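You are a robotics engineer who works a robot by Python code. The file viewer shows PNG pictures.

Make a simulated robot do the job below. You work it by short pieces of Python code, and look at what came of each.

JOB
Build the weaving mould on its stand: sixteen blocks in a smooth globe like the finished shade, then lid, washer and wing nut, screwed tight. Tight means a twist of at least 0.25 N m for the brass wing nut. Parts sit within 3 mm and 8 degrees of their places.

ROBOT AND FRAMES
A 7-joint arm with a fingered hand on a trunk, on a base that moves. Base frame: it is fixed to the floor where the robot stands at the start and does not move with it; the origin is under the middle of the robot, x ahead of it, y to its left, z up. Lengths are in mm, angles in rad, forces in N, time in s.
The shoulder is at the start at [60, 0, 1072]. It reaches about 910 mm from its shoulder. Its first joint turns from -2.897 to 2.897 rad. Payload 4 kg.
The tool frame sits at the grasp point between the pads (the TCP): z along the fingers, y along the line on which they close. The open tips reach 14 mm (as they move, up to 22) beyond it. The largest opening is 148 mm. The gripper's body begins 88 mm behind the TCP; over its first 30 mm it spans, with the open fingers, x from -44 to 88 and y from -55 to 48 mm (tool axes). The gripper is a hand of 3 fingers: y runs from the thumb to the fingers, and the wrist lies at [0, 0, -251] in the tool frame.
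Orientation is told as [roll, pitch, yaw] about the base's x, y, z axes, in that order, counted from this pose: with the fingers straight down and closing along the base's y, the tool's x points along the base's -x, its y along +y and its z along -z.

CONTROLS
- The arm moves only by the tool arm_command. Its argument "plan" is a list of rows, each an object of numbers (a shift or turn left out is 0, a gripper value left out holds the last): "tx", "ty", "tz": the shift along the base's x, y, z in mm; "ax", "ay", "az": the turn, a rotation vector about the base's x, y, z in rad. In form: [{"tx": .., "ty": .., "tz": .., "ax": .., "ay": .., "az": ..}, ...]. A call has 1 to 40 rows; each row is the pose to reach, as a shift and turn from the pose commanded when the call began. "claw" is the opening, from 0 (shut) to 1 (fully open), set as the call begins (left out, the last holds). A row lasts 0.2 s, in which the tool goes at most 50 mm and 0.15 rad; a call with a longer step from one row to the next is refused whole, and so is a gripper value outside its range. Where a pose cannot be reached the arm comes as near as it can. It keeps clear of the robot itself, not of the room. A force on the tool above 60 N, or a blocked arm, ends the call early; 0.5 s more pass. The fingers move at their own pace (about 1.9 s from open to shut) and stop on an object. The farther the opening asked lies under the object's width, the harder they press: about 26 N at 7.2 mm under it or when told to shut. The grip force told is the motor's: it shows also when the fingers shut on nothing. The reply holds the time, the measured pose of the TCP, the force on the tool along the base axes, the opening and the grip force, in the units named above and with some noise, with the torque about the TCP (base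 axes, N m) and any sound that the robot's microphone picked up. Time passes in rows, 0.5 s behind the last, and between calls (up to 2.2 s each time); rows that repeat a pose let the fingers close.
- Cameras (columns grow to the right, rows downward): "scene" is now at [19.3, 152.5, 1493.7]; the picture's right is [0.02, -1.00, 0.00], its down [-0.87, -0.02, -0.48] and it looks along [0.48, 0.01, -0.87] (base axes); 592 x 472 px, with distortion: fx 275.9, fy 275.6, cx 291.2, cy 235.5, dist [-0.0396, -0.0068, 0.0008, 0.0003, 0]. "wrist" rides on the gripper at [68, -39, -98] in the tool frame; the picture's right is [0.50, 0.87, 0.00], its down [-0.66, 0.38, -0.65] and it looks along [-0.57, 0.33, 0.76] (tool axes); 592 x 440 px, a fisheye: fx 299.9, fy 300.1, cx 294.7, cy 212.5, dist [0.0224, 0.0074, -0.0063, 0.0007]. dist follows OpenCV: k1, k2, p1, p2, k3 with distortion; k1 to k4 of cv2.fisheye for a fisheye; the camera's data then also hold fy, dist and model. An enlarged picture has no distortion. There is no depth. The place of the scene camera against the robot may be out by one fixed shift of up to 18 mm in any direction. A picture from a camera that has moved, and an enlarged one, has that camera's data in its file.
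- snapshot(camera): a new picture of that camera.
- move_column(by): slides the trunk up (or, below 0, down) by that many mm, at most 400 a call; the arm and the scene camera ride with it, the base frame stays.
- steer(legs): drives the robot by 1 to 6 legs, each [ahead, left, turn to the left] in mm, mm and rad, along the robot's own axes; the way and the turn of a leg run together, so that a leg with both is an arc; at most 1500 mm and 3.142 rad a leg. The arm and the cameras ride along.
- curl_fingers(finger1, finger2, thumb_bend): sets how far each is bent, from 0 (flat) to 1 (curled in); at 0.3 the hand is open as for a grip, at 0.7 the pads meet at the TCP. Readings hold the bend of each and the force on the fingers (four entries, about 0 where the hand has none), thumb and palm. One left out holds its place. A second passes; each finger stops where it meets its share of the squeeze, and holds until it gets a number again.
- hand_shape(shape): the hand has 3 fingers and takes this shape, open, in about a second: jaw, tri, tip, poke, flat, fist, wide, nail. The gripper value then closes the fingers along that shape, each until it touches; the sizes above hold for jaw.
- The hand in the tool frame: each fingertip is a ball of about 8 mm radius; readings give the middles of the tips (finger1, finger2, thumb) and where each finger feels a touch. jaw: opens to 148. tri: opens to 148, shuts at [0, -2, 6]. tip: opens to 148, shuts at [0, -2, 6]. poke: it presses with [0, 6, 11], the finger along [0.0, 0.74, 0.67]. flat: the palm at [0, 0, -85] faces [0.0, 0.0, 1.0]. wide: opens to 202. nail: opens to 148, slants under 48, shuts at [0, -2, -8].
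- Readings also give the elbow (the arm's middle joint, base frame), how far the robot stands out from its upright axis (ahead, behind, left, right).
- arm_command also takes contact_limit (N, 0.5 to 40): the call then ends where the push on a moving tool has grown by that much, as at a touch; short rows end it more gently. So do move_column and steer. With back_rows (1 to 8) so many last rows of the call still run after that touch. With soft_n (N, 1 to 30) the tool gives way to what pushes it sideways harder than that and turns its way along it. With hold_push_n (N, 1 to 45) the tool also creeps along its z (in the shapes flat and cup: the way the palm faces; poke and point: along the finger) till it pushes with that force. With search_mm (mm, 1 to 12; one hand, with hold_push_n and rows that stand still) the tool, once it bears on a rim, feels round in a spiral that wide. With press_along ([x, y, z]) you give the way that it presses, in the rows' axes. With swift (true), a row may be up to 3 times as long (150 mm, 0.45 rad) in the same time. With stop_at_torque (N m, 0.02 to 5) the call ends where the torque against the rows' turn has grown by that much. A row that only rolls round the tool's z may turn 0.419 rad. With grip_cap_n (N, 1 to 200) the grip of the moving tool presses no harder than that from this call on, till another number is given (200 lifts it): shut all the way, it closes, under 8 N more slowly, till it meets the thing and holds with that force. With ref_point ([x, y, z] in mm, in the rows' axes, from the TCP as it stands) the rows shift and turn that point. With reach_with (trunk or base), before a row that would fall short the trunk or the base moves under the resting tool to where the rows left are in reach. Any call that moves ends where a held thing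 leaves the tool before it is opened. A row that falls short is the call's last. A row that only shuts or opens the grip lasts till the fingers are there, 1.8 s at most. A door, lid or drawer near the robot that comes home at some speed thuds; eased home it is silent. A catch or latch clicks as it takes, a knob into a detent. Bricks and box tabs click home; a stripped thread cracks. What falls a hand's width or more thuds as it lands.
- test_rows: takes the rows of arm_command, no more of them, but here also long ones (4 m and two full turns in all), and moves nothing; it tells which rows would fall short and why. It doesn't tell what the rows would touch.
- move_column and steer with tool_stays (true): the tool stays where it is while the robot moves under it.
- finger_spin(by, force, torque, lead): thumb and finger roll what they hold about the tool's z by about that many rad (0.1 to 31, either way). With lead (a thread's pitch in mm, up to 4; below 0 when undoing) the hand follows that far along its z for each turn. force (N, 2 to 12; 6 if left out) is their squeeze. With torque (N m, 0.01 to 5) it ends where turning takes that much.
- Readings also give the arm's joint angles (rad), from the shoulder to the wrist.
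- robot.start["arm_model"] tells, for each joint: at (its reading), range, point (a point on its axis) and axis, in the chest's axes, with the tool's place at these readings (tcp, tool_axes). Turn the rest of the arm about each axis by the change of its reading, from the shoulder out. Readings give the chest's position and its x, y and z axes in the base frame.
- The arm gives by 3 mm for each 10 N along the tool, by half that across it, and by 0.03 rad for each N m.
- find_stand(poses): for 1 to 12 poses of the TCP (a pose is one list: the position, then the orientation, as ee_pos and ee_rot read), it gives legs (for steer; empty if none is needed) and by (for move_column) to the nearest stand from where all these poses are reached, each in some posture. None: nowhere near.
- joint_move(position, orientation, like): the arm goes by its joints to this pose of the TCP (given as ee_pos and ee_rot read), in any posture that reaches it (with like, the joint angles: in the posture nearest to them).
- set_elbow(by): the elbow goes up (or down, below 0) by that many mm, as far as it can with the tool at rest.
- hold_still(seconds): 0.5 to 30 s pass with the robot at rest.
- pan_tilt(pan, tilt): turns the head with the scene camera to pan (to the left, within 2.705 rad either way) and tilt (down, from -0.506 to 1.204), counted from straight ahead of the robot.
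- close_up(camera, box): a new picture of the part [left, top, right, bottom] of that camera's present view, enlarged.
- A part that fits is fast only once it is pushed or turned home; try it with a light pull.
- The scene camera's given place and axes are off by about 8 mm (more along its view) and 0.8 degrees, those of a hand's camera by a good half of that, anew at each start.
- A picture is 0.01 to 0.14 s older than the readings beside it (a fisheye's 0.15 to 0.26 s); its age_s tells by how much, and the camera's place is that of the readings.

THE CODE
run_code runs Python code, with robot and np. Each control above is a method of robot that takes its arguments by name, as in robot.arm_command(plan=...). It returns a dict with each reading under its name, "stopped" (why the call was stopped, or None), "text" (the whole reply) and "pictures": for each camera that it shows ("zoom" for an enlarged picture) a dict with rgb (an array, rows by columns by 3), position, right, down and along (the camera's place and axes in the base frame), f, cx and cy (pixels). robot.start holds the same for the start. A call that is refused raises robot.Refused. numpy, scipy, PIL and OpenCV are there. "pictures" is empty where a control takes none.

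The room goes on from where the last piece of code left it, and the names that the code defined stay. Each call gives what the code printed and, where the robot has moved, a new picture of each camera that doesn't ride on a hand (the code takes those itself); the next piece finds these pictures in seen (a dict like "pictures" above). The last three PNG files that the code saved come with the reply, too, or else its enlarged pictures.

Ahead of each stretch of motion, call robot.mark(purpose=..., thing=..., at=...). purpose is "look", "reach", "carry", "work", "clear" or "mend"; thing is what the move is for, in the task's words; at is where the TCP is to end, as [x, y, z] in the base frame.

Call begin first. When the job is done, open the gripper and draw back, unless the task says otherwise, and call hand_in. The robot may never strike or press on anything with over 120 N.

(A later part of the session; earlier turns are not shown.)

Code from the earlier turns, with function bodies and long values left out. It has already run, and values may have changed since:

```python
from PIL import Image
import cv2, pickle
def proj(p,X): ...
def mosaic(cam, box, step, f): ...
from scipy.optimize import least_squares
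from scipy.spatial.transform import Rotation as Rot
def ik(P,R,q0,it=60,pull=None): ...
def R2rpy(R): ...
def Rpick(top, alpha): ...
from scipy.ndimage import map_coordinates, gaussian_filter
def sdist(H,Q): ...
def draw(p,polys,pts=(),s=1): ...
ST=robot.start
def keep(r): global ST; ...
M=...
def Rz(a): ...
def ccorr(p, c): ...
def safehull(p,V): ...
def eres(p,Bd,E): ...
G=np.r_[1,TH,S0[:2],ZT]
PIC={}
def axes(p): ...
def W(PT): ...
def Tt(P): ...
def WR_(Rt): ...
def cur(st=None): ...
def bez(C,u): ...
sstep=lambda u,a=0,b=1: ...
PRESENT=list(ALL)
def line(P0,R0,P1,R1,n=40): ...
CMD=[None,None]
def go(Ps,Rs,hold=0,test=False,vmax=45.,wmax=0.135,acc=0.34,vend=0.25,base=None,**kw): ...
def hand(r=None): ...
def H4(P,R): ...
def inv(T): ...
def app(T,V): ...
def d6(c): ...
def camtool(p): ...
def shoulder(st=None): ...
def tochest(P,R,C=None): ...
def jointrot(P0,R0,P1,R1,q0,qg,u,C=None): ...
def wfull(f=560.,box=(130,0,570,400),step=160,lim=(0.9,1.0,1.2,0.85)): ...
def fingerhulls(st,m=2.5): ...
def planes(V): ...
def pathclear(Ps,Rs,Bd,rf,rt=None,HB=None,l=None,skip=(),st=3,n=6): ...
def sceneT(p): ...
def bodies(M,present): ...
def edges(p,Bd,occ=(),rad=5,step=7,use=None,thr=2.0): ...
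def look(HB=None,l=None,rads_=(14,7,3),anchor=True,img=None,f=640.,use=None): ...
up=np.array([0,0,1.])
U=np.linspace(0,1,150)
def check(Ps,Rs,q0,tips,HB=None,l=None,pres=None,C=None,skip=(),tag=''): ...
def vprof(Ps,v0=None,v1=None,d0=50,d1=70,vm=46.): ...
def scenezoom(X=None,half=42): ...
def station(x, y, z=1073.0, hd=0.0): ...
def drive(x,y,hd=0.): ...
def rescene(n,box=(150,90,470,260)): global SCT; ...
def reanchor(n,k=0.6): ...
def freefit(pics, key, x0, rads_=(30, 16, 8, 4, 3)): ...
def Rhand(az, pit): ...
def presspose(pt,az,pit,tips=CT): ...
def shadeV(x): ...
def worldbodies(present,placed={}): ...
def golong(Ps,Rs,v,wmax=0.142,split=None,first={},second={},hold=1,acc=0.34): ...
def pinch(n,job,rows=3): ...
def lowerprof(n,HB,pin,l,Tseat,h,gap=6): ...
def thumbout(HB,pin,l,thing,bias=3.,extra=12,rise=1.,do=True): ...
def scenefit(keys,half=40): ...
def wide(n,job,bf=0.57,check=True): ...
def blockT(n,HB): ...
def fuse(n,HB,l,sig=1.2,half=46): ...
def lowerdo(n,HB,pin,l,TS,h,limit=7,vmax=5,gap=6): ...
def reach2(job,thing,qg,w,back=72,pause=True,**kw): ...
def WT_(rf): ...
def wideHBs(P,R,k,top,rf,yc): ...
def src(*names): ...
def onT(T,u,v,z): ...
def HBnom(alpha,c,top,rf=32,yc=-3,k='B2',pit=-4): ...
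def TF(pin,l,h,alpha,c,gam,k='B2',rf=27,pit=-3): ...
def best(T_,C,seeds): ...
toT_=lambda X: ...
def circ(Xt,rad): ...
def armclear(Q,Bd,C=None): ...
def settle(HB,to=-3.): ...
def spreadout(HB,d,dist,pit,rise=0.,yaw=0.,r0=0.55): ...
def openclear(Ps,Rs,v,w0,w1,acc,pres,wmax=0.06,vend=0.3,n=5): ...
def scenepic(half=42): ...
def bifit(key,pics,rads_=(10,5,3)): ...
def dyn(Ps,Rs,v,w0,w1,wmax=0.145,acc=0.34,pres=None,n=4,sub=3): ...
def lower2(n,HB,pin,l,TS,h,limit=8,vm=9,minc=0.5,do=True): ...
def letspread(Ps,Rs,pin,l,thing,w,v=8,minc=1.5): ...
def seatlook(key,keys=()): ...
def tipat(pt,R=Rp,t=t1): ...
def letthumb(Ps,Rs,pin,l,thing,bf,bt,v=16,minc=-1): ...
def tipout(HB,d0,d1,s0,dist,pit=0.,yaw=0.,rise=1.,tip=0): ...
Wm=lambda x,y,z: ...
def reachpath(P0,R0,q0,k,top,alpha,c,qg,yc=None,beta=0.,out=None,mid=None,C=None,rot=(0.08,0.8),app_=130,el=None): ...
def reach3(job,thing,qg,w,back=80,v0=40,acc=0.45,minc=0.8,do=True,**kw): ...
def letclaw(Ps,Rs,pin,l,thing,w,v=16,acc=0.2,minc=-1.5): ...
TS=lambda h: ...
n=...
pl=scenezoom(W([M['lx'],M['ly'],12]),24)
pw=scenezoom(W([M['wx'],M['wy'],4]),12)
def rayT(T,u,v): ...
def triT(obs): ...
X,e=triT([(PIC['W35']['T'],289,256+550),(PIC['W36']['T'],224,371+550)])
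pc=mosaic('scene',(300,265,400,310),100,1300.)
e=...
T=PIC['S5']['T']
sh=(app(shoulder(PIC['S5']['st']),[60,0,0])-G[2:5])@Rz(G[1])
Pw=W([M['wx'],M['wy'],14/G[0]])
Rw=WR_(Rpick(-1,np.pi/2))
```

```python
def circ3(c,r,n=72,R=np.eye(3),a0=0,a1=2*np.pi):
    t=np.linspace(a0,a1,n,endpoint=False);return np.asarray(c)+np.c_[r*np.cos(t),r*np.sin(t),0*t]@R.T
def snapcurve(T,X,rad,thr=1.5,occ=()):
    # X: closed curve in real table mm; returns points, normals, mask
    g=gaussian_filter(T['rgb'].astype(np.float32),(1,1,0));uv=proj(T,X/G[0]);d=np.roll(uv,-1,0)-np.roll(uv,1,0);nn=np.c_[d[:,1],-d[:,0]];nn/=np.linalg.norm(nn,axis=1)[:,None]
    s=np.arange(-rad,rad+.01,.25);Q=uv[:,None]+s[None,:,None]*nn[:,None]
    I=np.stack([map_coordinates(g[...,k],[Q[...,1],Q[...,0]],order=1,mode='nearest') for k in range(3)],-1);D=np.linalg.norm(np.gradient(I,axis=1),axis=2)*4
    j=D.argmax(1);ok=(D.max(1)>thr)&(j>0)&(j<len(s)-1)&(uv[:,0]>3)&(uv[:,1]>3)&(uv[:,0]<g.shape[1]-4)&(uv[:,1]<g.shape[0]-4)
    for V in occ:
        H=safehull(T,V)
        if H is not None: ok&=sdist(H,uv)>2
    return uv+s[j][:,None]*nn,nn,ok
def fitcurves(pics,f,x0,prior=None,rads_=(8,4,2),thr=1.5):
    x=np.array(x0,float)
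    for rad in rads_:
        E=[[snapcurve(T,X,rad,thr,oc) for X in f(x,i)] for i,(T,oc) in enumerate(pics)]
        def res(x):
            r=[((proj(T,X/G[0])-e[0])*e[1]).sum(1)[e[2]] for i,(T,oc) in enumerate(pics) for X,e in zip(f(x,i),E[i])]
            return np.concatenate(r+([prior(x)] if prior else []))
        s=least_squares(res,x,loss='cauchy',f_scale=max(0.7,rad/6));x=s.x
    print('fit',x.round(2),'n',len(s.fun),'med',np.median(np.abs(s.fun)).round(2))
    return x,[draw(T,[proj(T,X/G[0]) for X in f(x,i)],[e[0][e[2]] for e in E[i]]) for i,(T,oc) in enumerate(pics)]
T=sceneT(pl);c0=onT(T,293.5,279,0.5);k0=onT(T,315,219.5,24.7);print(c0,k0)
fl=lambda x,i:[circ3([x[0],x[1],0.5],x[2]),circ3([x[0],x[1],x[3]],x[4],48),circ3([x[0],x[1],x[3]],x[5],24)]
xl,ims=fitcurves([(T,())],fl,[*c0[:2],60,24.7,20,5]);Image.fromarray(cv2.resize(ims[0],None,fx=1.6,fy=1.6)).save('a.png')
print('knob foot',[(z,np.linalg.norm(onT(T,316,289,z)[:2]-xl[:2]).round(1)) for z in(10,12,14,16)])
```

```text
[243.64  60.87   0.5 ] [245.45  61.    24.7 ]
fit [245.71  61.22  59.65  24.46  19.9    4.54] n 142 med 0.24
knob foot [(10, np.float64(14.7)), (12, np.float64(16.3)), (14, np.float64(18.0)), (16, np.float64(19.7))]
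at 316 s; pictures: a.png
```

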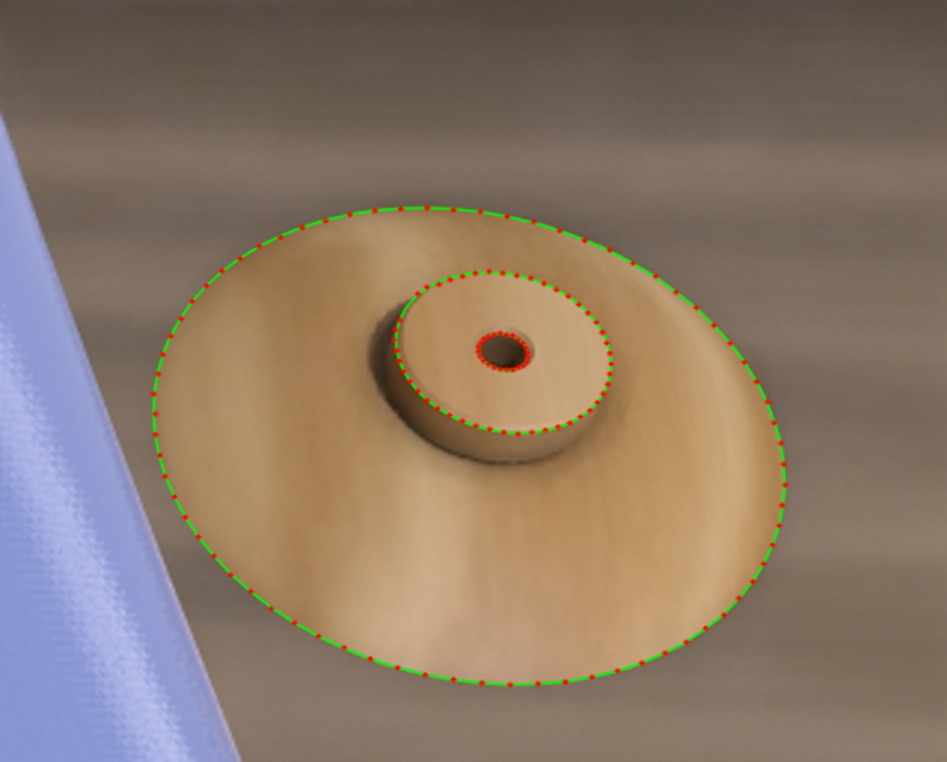

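```python
def Rdown(azx,lean=0.,leanaz=180.):
    x=np.array([np.cos(np.radians(azx)),np.sin(np.radians(azx)),0]);z=np.array([0,0,-1.]);R=np.c_[x,np.cross(z,x),z]
    ax=np.cross([0,0,1.],[np.cos(np.radians(leanaz)),np.sin(np.radians(leanaz)),0]);return WR_(Rot.from_rotvec(ax*np.radians(lean)).as_matrix()@R)
Wm=lambda x,y,z:W(np.array([x,y,z])/G[0])
C6=station(-338,192);C5=shoulder();Rl=Rdown(210);Pl=Wm(xl[0],xl[1],22.8+6)
Tpre=C5@inv(C6)@H4(Pl+up*75,Rl);P1,R1=Tpre[:3,3],Tpre[:3,:3]
Rs,qb,e=jointrot(*CMD,P1,R1,ST['joint angles'],[0.2,1.0,0,0.9,0,1.3,-1.2],sstep(U,0.04,0.92));print(qb,e)
P0=CMD[0];Ps=bez([P0,P0+up*40+WR_(np.eye(3))@[15,45,0],Wm(130,150,190),P1+up*40,P1],U)
q=check(Ps,Rs,ST['joint angles'],38,tag='to lid');print(dyn(Ps,Rs,vprof(Ps,30,25,20,20),48,60))
t=go(Ps,Rs,vmax=vprof(Ps,30,25,20,20),wmax=0.145,test=True);print(t[0],t[1][:60])
if t[1].startswith('every row') and pathclear(Ps,Rs,worldbodies(PRESENT),38)[0][1][0]>8:
    robot.mark(purpose='reach',thing='lid',at=list(map(float,Pl)))
    r=go(Ps,Rs,vmax=vprof(Ps,30,25,20,20),wmax=0.145,claw=58/148)
    if not r['stopped']:
        drive(-338,192);rescene('S6',(245,125,500,300));n=look(anchor=False)
```

```text
[ 0.33  0.97  0.21  1.11 -0.19  1.08 -2.21] 0.007253002469933489
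to lid rows 20 ik 0.0 margin 0.19 q [ 0.49  1.02  0.55  1.11 -0.51  1.14 -2.05] arm [('wall', 96), ('table', 116), ('trunk', 63)]
     [('L3s', (18.7, 'h15', 0.0)), ('L4s', (19.0, 'h15', 0.0)), ('L2s', (34.6, 'h12', 0.0)), ('N3s', (40.6, 'h11', 0.0)), ('N4s', (43.0, 'h13', 0.0))]
[('L3s', (21.4, 'h15', 0.1)), ('L4s', (21.7, 'h15', 0.1)), ('L2s', (37.2, 'h12', 0.1)), ('N3s', (43.8, 'h11', 0.1))]
19 every row is in reach
fingertips at the last pose, as now be
rows 19 stopped None t 320.2 err [1.79 0.18 0.05] [-0.03  0.04  0.35] F [-0.1, -0.2, -0.8] M [-0.04, 0.01, 0.02] q [0.494, 1.025, 0.555, 1.101, -0.517, 1.145, -2.053] {}
None 321.4 shoulder [-338.08  194.28  310.8 ] [694.0, 345.0, 330.0, 306.0] [160.3, 150.5, 0.287]
S6 (np.float64(0.274566660968203), 203) moved [-0.35  3.14 -1.87]
W86 fit [  0.34 123.  ] pic-cmd [-0.51  0.12  0.83] [ 0.03 -0.18  0.12] pic-read [-0.51  0.12  0.83] [ 0.03 -0.18  0.12]
at 321 s; pictures: scene, s.png, o.png
```

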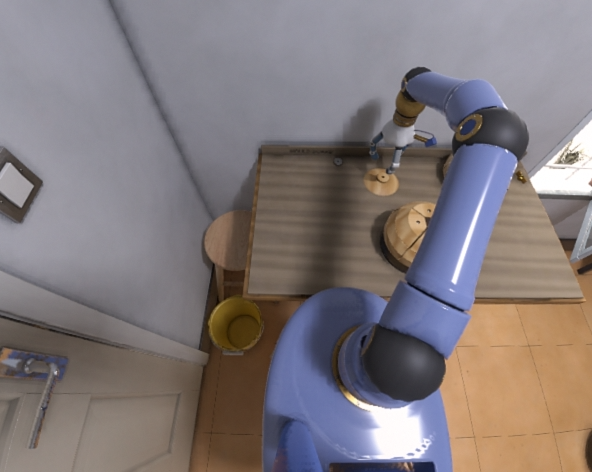

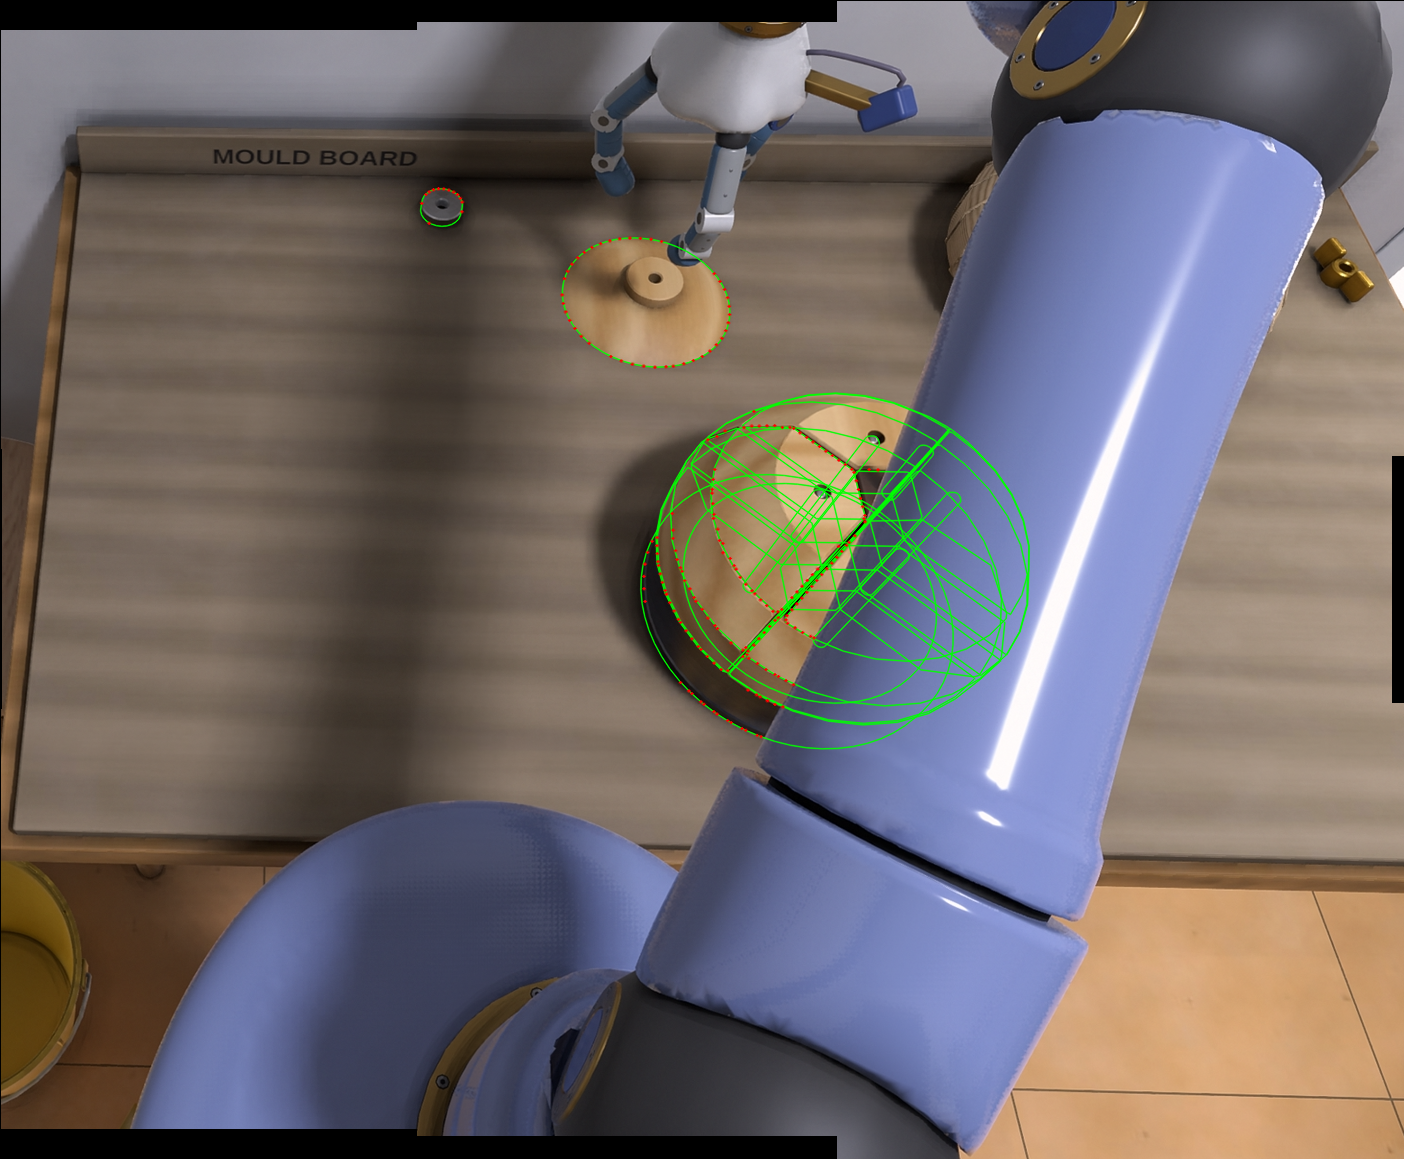

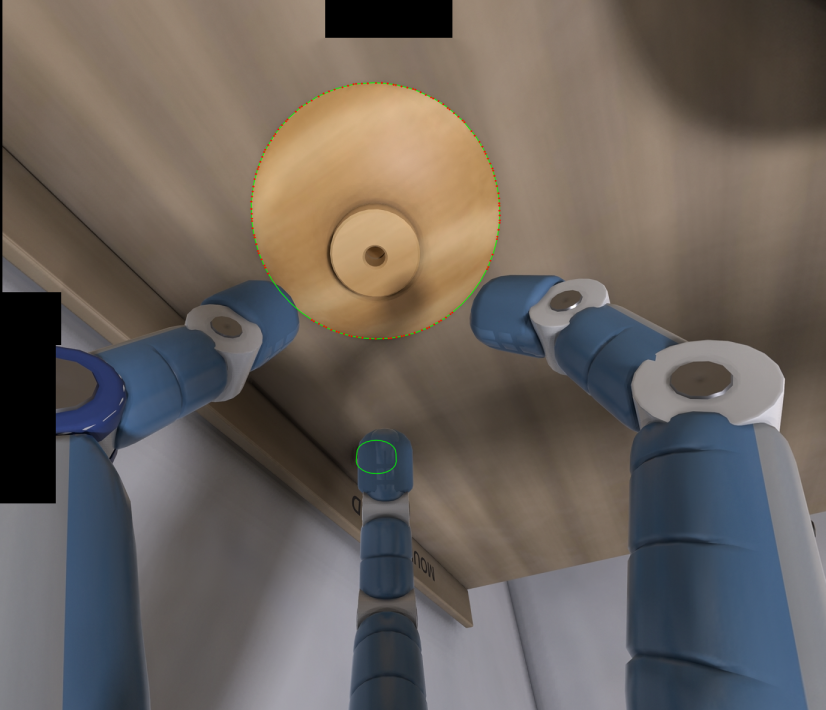

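```python
def toolT(p):
    T=dict(camtool(p));T['position']=T['position']/G[0];return T
def tooloc(st=None,m=2.):
    s2=dict(st or ST);s2['ee_pos']=[0,0,0];s2['ee_rot']=R2rpy(np.eye(3));return [V/G[0] for V in fingerhulls(s2,m)[:-1]]
LID=[(0.5,59.65,72),(24.46,19.9,40),(24.46,4.6,20)]
def fitpart(p,parts,T0,sig=(5,0.02),rads_=(14,6,3),about=0.,thr=1.5):
    Cc=H4([0,0,about],np.eye(3));To=lambda x:T0@Cc@d6(np.r_[x,0])@inv(Cc)
    x,ims=fitcurves([(toolT(p),tooloc())],lambda x,i:[app(To(x),circ3([0,0,z],r,n)) for z,r,n in parts],np.zeros(5),lambda x:np.r_[x[:3]/sig[0],x[3:]/sig[1]],rads_,thr)
    return To(x),ims[0]
TL=H4(Wm(xl[0],xl[1],0),WR_(np.eye(3)));HL0=inv(H4(*cur()))@TL
HL,im=fitpart(PIC[n]['p'],LID,HL0,(5,0.003));print('lid in tool',HL[:3,3],'expected',HL0[:3,3])
Image.fromarray(im[50:650,350:950]).save('a.png')
PW6=sceneT(scenezoom(W([M['wx'],M['wy'],4]),10));PN6=sceneT(scenezoom(W([262,-423,8]),13))
Image.fromarray(np.hstack([PW6['rgb'],PN6['rgb']])).save('b.png')
```

```text
fit [ 0.73 -1.19 -0.46 -0.    0.  ] n 131 med 0.23
lid in tool [  3.83  -6.82 104.09] expected [  3.85  -5.42 103.63]
at 321 s; pictures: a.png, b.png
```

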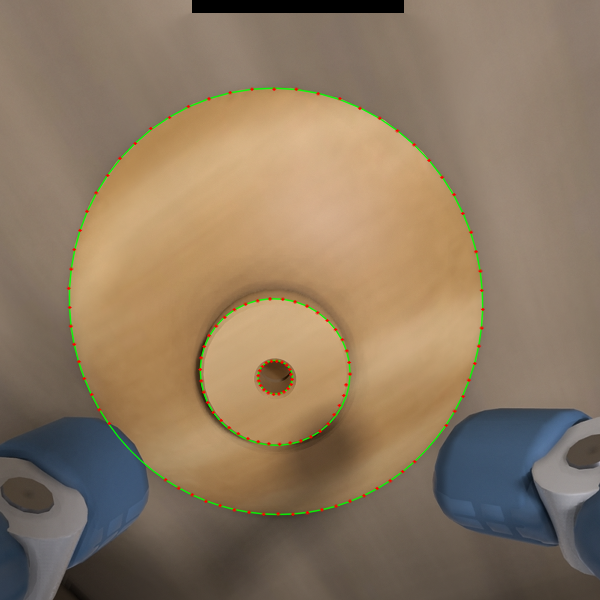

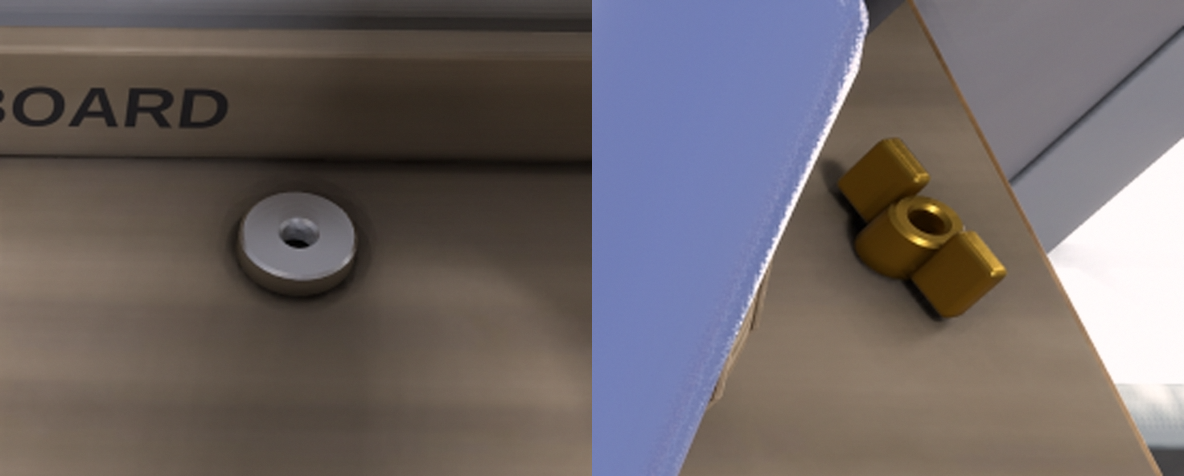

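```python
Tc=H4(*cur());Pg=app(Tc@HL,[0,0,28.6]);P0,R0=CMD
Ps=bez([P0,Pg+up*50,Pg+up*30,Pg],U);Rs=line(P0,R0,Pg,Rl,len(U))[1]
go(Ps,Rs,vmax=20,hold=1)
pp=wfull(640.,box=(90,0,560,400),lim=(1.0,1.0,1.15,0.85))
HL,im=fitpart(pp,LID,inv(H4(*cur()))@Tc@HL,(5,0.003));print('lid in tool',HL[:3,3]);hand()
Image.fromarray(cv2.resize(im,None,fx=.6,fy=.6,interpolation=cv2.INTER_AREA)).save('a.png')
```

```text
rows 8 stopped None t 323.2 err [-0.64  0.62  1.09] [-0.2  -0.04  0.28] F [-0.3, 0.2, 0.1] M [0.01, -0.02, 0.03] q [0.485, 1.145, 0.51, 1.098, -0.55, 1.025, -2.04] {}
fit [-0.41  0.87 -0.29 -0.   -0.  ] n 115 med 0.23
lid in tool [-0.06  0.21 29.97]
{'width': 57.6, 'grip_force': 0.1, 'bend': [0.54, 0.54, 0.54], 'finger forces': [0.1, 0.0, 0.0, 0.1, 0.0, 0.0], 'fingertips': [[32.1, 17.9, 6.4], [-31.9, 18.1, 6.2], [-0.6, -37.3, 5.9]]}
at 323 s; pictures: scene, a.png
```

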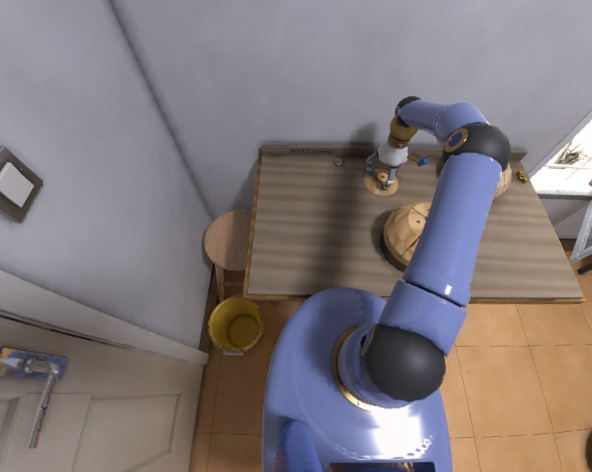

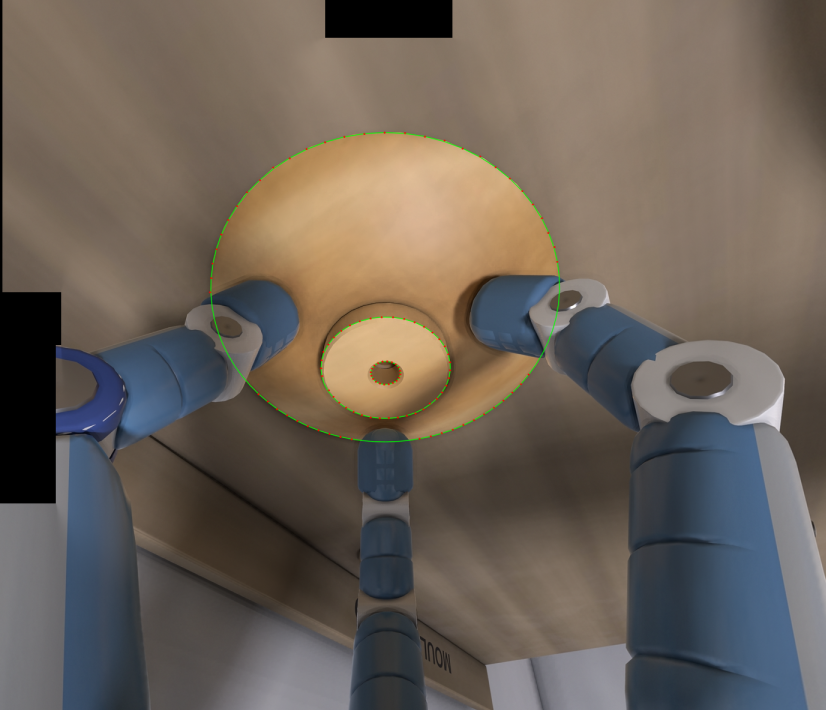

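```python
r=keep(robot.arm_command(plan=[dict(tz=-1.8)]*4,claw=0));CMD[0]=CMD[0]-up*1.8;hand();print(r['stopped'],r['wrist_force'])
pp=wfull(640.,box=(90,0,560,400),lim=(1.0,1.0,1.15,0.85))
HL,im=fitpart(pp,LID,H4([0,0,-1.8],np.eye(3))@HL,(4,0.03),about=22);print('lid in tool',HL[:3,3],np.degrees(HL[:2,2]))
Image.fromarray(cv2.resize(im,None,fx=.6,fy=.6,interpolation=cv2.INTER_AREA)).save('a.png')
```

```text
{'width': 37.4, 'grip_force': 0.0, 'bend': [0.59, 0.59, 0.6], 'finger forces': [4.6, 3.3, 0.0, 0.0, 0.5, 0.1], 'fingertips': [[24.2, 14.2, 6.1], [-24.0, 13.9, 6.9], [-0.6, -27.8, 5.9]], 'touch': [[22.8, 14.5, 14.9], [-24.3, 13.9, 16.3], [0.0, -20.6, 6.2]]}
None [-0.8, 0.7, 6.9]
fit [ 0.62 -0.09 -1.43 -0.    0.  ] n 100 med 0.24
lid in tool [-0.54 -0.19 29.6 ] [-0.03  0.03]
at 324 s; pictures: scene, a.png
```

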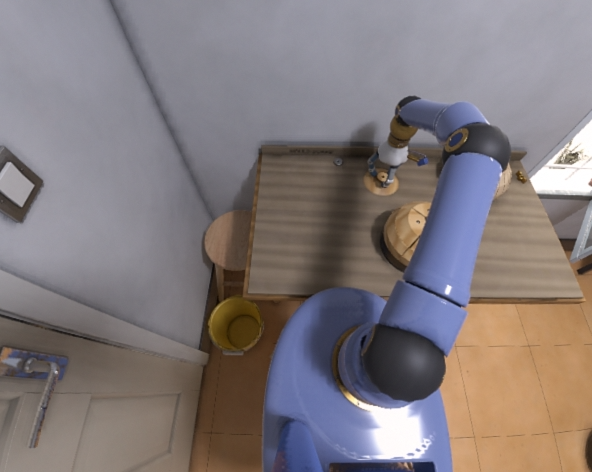

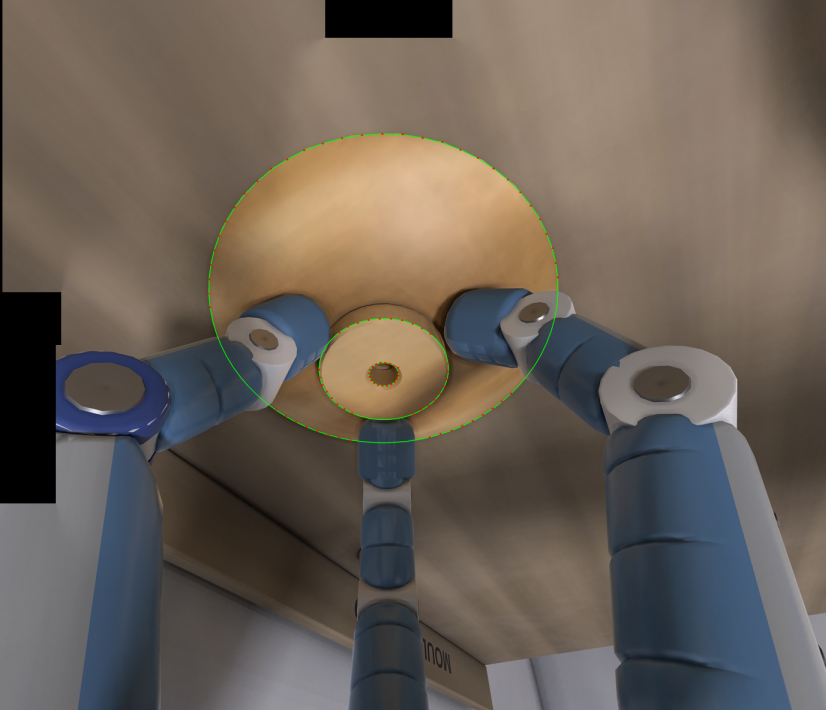

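```python
r=keep(robot.arm_command(plan=[dict(tz=1.3)]*3,claw=0));CMD[0]=CMD[0]+up*1.3;hand();print(r['stopped'],r['wrist_force'])
pp=wfull(640.,box=(90,0,560,400),lim=(1.0,1.0,1.15,0.85))
HL,im=fitpart(pp,LID,HL,(4,0.03),about=22);print('lid in tool',HL[:3,3],np.degrees(HL[:2,2]))
Image.fromarray(cv2.resize(im,None,fx=.6,fy=.6,interpolation=cv2.INTER_AREA)).save('a.png')
```

```text
{'width': 35.5, 'grip_force': 25.8, 'bend': [0.61, 0.62, 0.6], 'finger forces': [27.7, 25.3, 0.1, 0.1, 23.4, 0.0], 'fingertips': [[21.1, 12.8, 6.1], [-19.6, 13.5, 4.7], [0.4, -25.1, 5.1]], 'touch': [[17.9, 10.2, 8.0], [-17.4, 10.1, 7.0], [1.9, -21.5, 4.9]]}
None [-0.9, 0.9, 4.2]
fit [-0.44 -0.97 -0.58 -0.   -0.  ] n 93 med 0.22
lid in tool [ 0.37 -0.87 30.19] [-0.12  0.21]
at 325 s; pictures: scene, a.png
```

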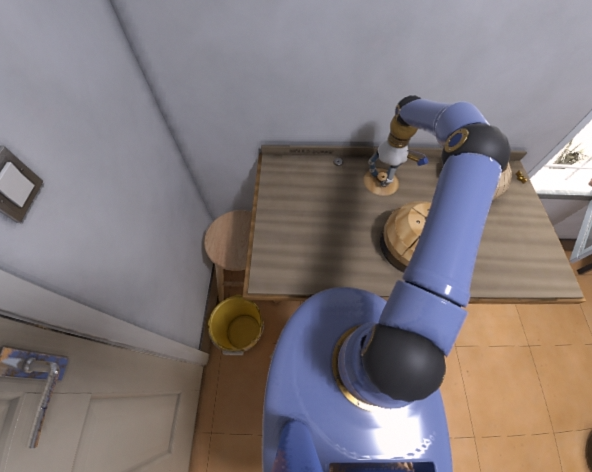

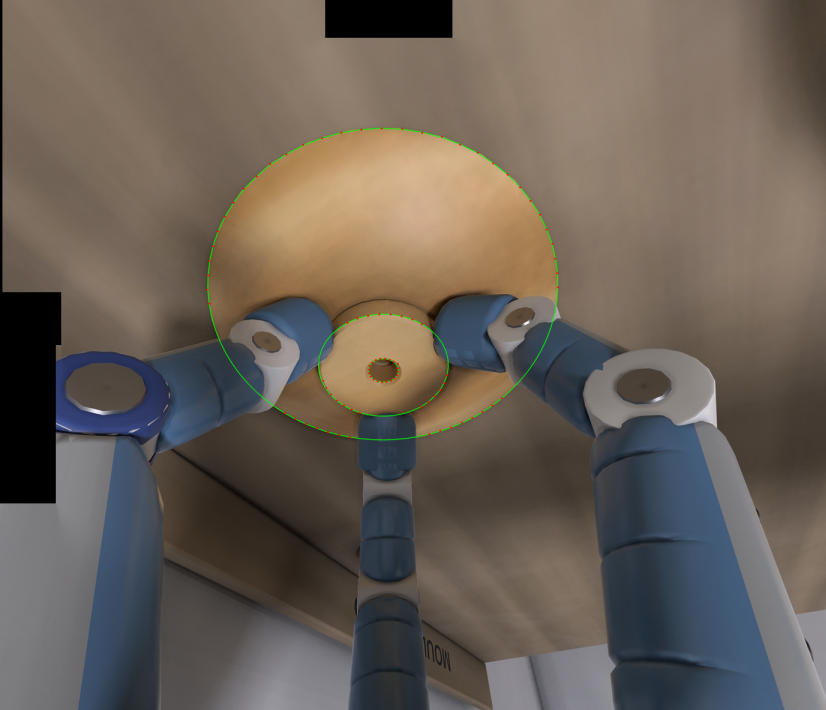

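```python
Pf=Wm(0,0,137.6+30)
robot.mark(purpose='carry',thing='lid',at=list(map(float,Pf)))
a,b=line(*CMD,CMD[0]+up*24,CMD[1],10);r=go(a,b,vmax=8,acc=0.6,vend=0.8,grip_cap_n=14);hand()
pp=wfull(640.,box=(90,0,560,400),lim=(1.0,1.0,1.15,0.85))
HL,im=fitpart(pp,LID,HL,(4,0.05),about=22);print('lid in tool',HL[:3,3],np.degrees(HL[:2,2]))
Image.fromarray(cv2.resize(im,None,fx=.6,fy=.6,interpolation=cv2.INTER_AREA)).save('a.png')
```

```text
rows 4 stopped None t 326.5 err [-0.74  0.72  0.59] [ 0.04 -0.2  -0.17] F [1.4, 0.4, -1.4] M [0.01, 0.01, -0.04] q [0.489, 1.105, 0.518, 1.103, -0.536, 1.056, -2.037] {}
{'width': 35.1, 'grip_force': 14.0, 'bend': [0.61, 0.62, 0.6], 'finger forces': [15.1, 14.8, 0.0, 0.0, 14.2, 0.0], 'fingertips': [[21.1, 12.8, 6.1], [-20.8, 12.2, 6.1], [-0.2, -25.4, 6.3]], 'touch': [[17.7, 9.4, 6.0], [-17.6, 9.0, 7.1], [0.8, -20.7, 5.7]]}
fit [ 0.06 -0.27  0.28 -0.   -0.01] n 92 med 0.25
lid in tool [ 0.37 -1.24 29.9 ] [0.09 0.46]
at 327 s; pictures: scene, a.png
```

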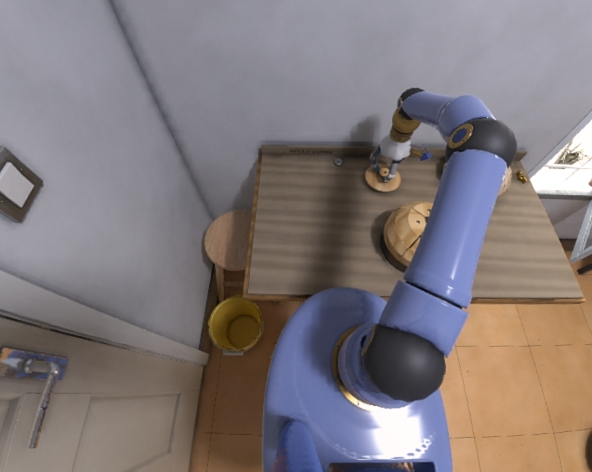

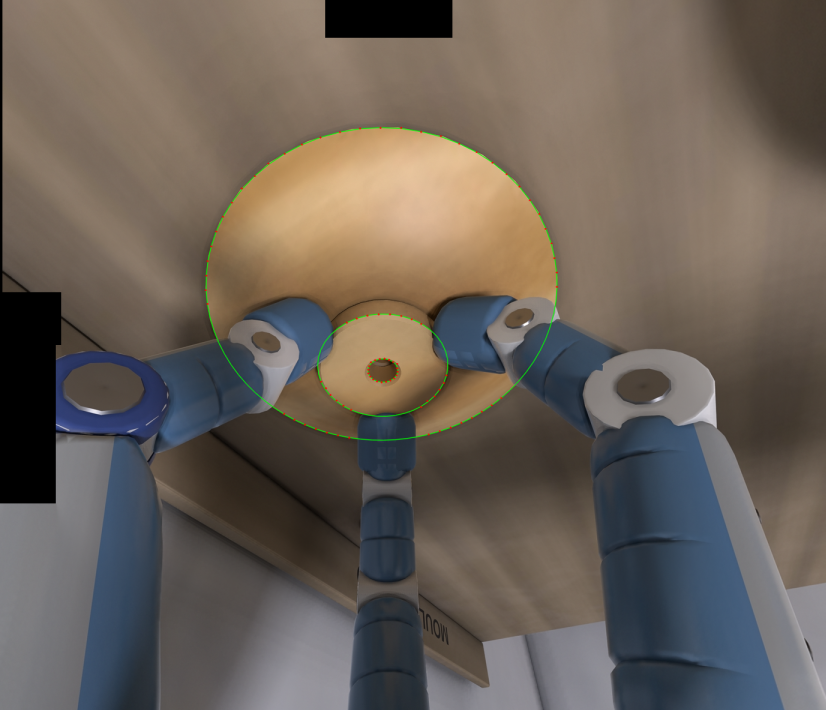

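```python
PRESENT.remove('lid')
def Rlevel(HP,R):  # tool orientation that makes the held part level
    a=R@HP[:3,2];v=np.cross(a,up);return Rot.from_rotvec(v/np.linalg.norm(v)*np.arcsin(np.linalg.norm(v))).as_matrix()@R
Rh=Rlevel(HL,Rl);P0,R0=CMD;Ph=Wm(0,0,189)-Rh@HL[:3,3]
Ps=bez([P0,P0+up*130,Wm(130,32,270),Ph+up*50,Ph],U);Rs=line(P0,R0,Ph,Rh,len(U))[1]
check(Ps,Rs,ST['joint angles'],ST['fingertips'],tag='lid')
Bd=worldbodies(PRESENT);V=np.r_[circ3([0,0,0],60,24),circ3([0,0,0],40,16),circ3([0,0,0],20,8),[[0,0,0]]]
print(min((float(np.max(app(H4(P,R)@HL,V)@planes(Bd[k])[:,:3].T+planes(Bd[k])[:,3],1).min()),k) for P,R in zip(Ps[::4],Rs[::4]) for k in('stud','F4s','F3s','F2s','L4s')))
v=vprof(Ps,28,18,20,25,vm=42);t=go(Ps,Rs,vmax=v,hold=1,test=True);print(t[0],t[1][:40])
if t[1].startswith('every row'):
    go(Ps,Rs,vmax=v,hold=1);hand()
    pp=wfull(640.,box=(90,0,560,400),lim=(1.0,1.0,1.15,0.85))
    HL,im=fitpart(pp,LID,HL,(4,0.05),about=22,rads_=(6,3));print('lid in tool',HL[:3,3],np.degrees(HL[:2,2]))
    Image.fromarray(cv2.resize(im,None,fx=.6,fy=.6,interpolation=cv2.INTER_AREA)).save('a.png')
    Image.fromarray(scenezoom(W([0,0,130]),44)['rgb']).save('s.png')
```

```text
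lid rows 11 ik 0.0 margin 0.57 q [ 1.13  0.28  0.69  1.98 -0.21  0.96 -2.42] arm [('wall', 81), ('stud', 184), ('trunk', 307)]
     [('stud', (31.4, 'h47', 0.99)), ('table', (37.1, 'h47', 0.0)), ('R4s', (66.6, 'h47', 0.99)), ('F4s', (66.7, 'h47', 0.99)), ('L4s', (67.1, 'h31', 0.99))]
(11.298755297590105, 'stud')
15 every row is in reach
fingertips at the 
rows 15 stopped None t 329.8 err [ 0.53 -0.08 -1.49] [-0.26 -0.23 -0.12] F [-0.1, 0.0, -0.3] M [0.04, 0.01, -0.01] q [1.098, 0.269, 0.66, 1.986, -0.199, 0.955, -2.423] {}
{'width': 35.5, 'grip_force': 13.8, 'bend': [0.61, 0.62, 0.6], 'finger forces': [14.0, 12.3, 0.1, 0.0, 14.7, 0.0], 'fingertips': [[22.0, 11.8, 6.0], [-20.8, 12.2, 6.1], [-0.2, -25.4, 6.3]], 'touch': [[18.4, 8.5, 5.7], [-16.3, 8.9, 6.0], [0.9, -21.7, 6.9]]}
fit [ 0.25 -0.36  0.07  0.    0.  ] n 92 med 0.23
lid in tool [ 0.3  -1.58 29.83] [0.19 0.21]
at 330 s; pictures: scene, a.png, s.png
```

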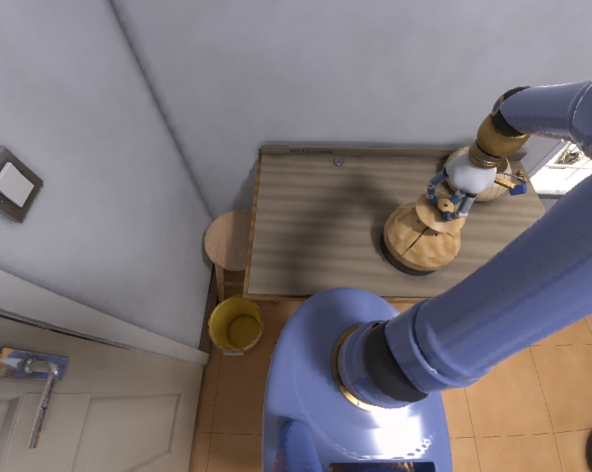

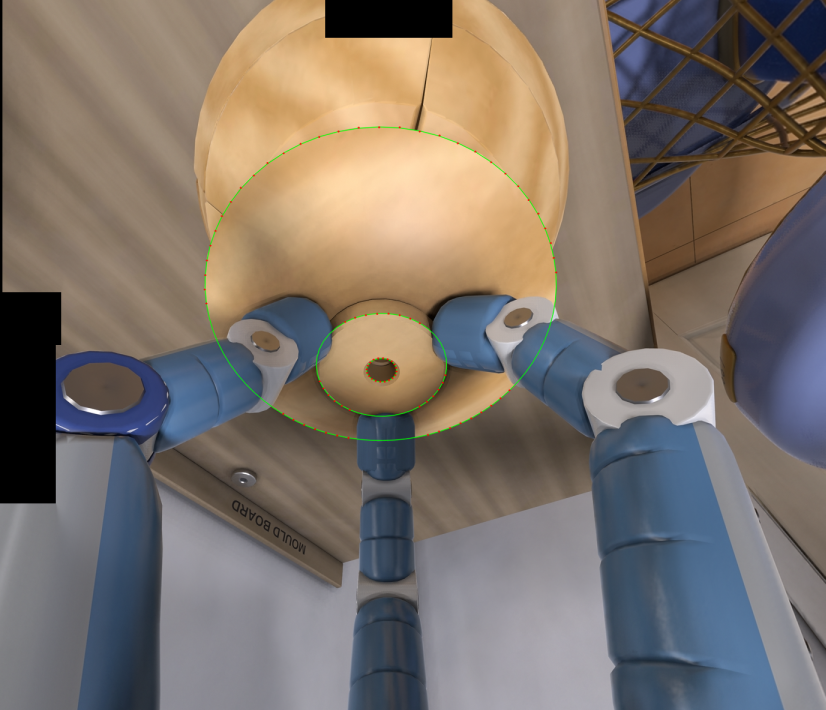

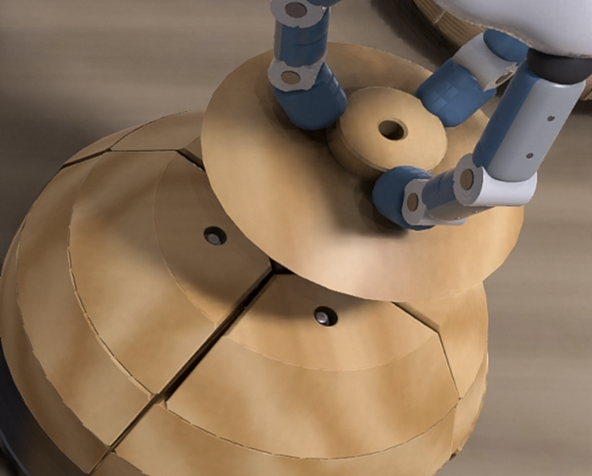

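```python
GWr=lambda:H4(G[2:5],Rz(G[1]))
def jointfit(pw,HP,parts,hull,half=46,zc=120,extra=None,sig=(2.,0.005),use=None):
    Tt0=inv(GWr())@H4(*cur());tc=camtool(pw);Cw=H4(tc['position'],axes(tc));ps=sceneT(scenezoom(W([0,0,zc]),half));oc0=tooloc(m=3.)
    Bd=bodies(M,PRESENT);Bd.update(extra or {})
    def mk(x):
        Tl=Tt0@d6(x[:6]);Cc=Tl@Cw;Tw=dict(tc);Tw['position']=Cc[:3,3]/G[0];Tw['right'],Tw['down'],Tw['along']=Cc[:3,:3].T
        return Tl,Tw,ccorr(ps,np.r_[0,0,0,x[6:]])
    x=np.zeros(9)
    for rad in(10,5,3,2):
        Tl,Tw,Ts=mk(x);ocf=[app(Tl,V*G[0])/G[0] for V in oc0];oc=ocf+[app(Tl@HP,hull)/G[0]]
        Ew,_=edges(Tw,Bd,oc,rad,step=6,use=use);Es,_=edges(Ts,Bd,oc,min(rad,5),step=4,use=use)
        Ec=[snapcurve(Ts,app(Tl@HP,circ3([0,0,z],r,n)),min(rad,6),1.5,ocf) for z,r,n in parts]
        def res(x):
            Tl,Tw,Ts=mk(x);rc=[((proj(Ts,app(Tl@HP,circ3([0,0,z],r,n))/G[0])-e[0])*e[1]).sum(1)[e[2]] for (z,r,n),e in zip(parts,Ec)]
            return np.concatenate([eres(Tw,Bd,Ew)*0.3,eres(Ts,Bd,Es)*0.5,*rc,x[:3]/sig[0],x[3:6]/sig[1],x[6:]/0.003])
        s=least_squares(res,x,loss='cauchy',f_scale=0.6,x_scale=[1,1,1,.01,.01,.01,.002,.002,.002]);x=s.x
    Tl,Tw,Ts=mk(x);Tp=Tl@HP
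    print('corr',x[:3].round(2),np.degrees(x[3:]).round(2),'pts',sum(len(e[0]) for e in Ew.values()),sum(len(e[0]) for e in Es.values()),sum(e[2].sum() for e in Ec),'med',np.median(np.abs(s.fun)).round(2))
    print('part at',Tp[:3,3].round(2),'tilt',np.degrees(Tp[:2,2]).round(2),'| by readings',(Tt0@HP)[:3,3].round(2))
    Image.fromarray(cv2.resize(draw(Tw,[],[e[0] for e in Ew.values()]),None,fx=.6,fy=.6,interpolation=cv2.INTER_AREA)).save('a.png')
    Image.fromarray(draw(Ts,[proj(Ts,app(Tp,circ3([0,0,z],r,n))/G[0]) for z,r,n in parts],[e[0] for e in Es.values()]+[e[0][e[2]] for e in Ec],s=1.5)).save('s.png')
    return GWr()@Tl
LH=np.r_[circ3([0,0,0],62,24),circ3([0,0,26],22,12)]
Ttrue=jointfit(pp,HL,LID,LH)
```

```text
corr [-0.83  1.69 -0.34] [ 0.43  0.13 -1.2  -0.04 -0.01 -0.01] pts 136 343 83 med 0.19
part at [  0.77   1.02 187.95] tilt [-0.23  0.48] | by readings [  0.8   -0.64 187.6 ]
at 330 s; pictures: a.png, s.png
```

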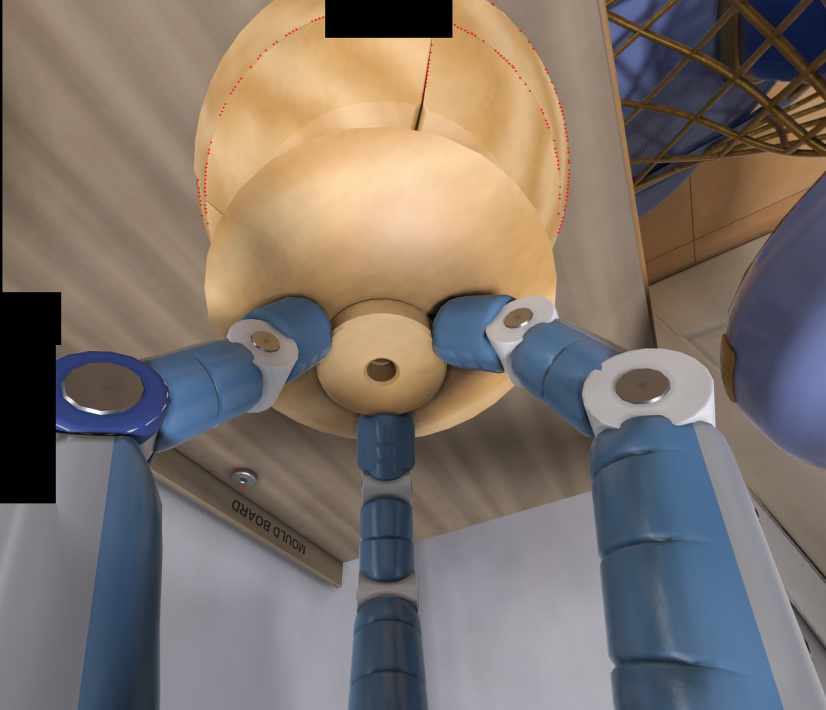

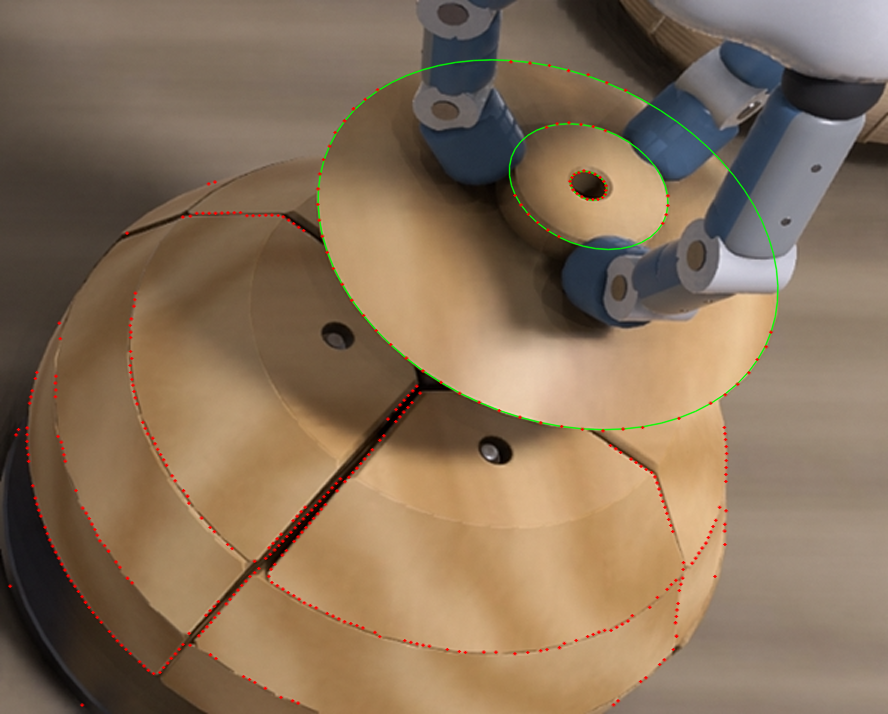

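```python
Tp=inv(GWr())@Ttrue@HL;d=Rz(G[1])@np.r_[-Tp[0,3]*0.9,-Tp[1,3]*0.7,0];P0,R0=CMD
zs=np.linspace(0,1,60);drop=Tp[2,3]-137.6+1.0
Ps=P0+np.outer(sstep(zs,0,0.1),d)-np.outer(zs*drop,up);v=np.interp(zs[1:]*drop,[0,16,24,drop-8,drop],[4,4,6,6,3])
r=go(Ps,[R0]*60,vmax=v,acc=0.7,vend=0.6,hold=1,contact_limit=5);hand()
pp=wfull(640.,box=(90,0,560,400),lim=(1.0,1.0,1.15,0.85))
HL,im=fitpart(pp,LID,HL,(4,0.05),about=22,rads_=(6,3));print('lid in tool',HL[:3,3],np.degrees(HL[:2,2]))
Ttrue=jointfit(pp,HL,LID,LH,zc=100)
```

```text
rows 13 stopped stopped in row 9: the force on the tool changed by as much as was asked; the commanded pose now lies on the row's line, as far along as the tool got t 332.3 err [-0.29  0.89 20.56] [-0.14 -0.19 -0.12] F [-1.1, 2.4, -0.7] M [0.05, 0.03, 0.02] q [1.108, 0.332, 0.675, 2.028, -0.265, 0.873, -2.368] {}
{'width': 35.7, 'grip_force': 13.9, 'bend': [0.61, 0.62, 0.6], 'finger forces': [14.6, 14.8, 0.0, 0.0, 13.9, 0.0], 'fingertips': [[22.0, 11.8, 6.0], [-20.8, 12.2, 6.1], [-0.2, -25.4, 6.3]], 'touch': [[17.7, 9.1, 6.5], [-17.2, 9.0, 7.1], [1.0, -21.0, 5.4]]}
fit [-0.05 -0.11 -0.16  0.   -0.  ] n 92 med 0.23
lid in tool [ 0.35 -1.59 29.99] [0.31 0.06]
corr [-0.61 -0.37  2.63] [ 0.21  0.21 -0.71 -0.03 -0.01  0.02] pts 165 368 82 med 0.21
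part at [  0.22  -0.32 155.51] tilt [-0.06  0.02] | by readings [ -0.47  -0.16 158.13]
at 332 s; pictures: scene, a.png, s.png
```

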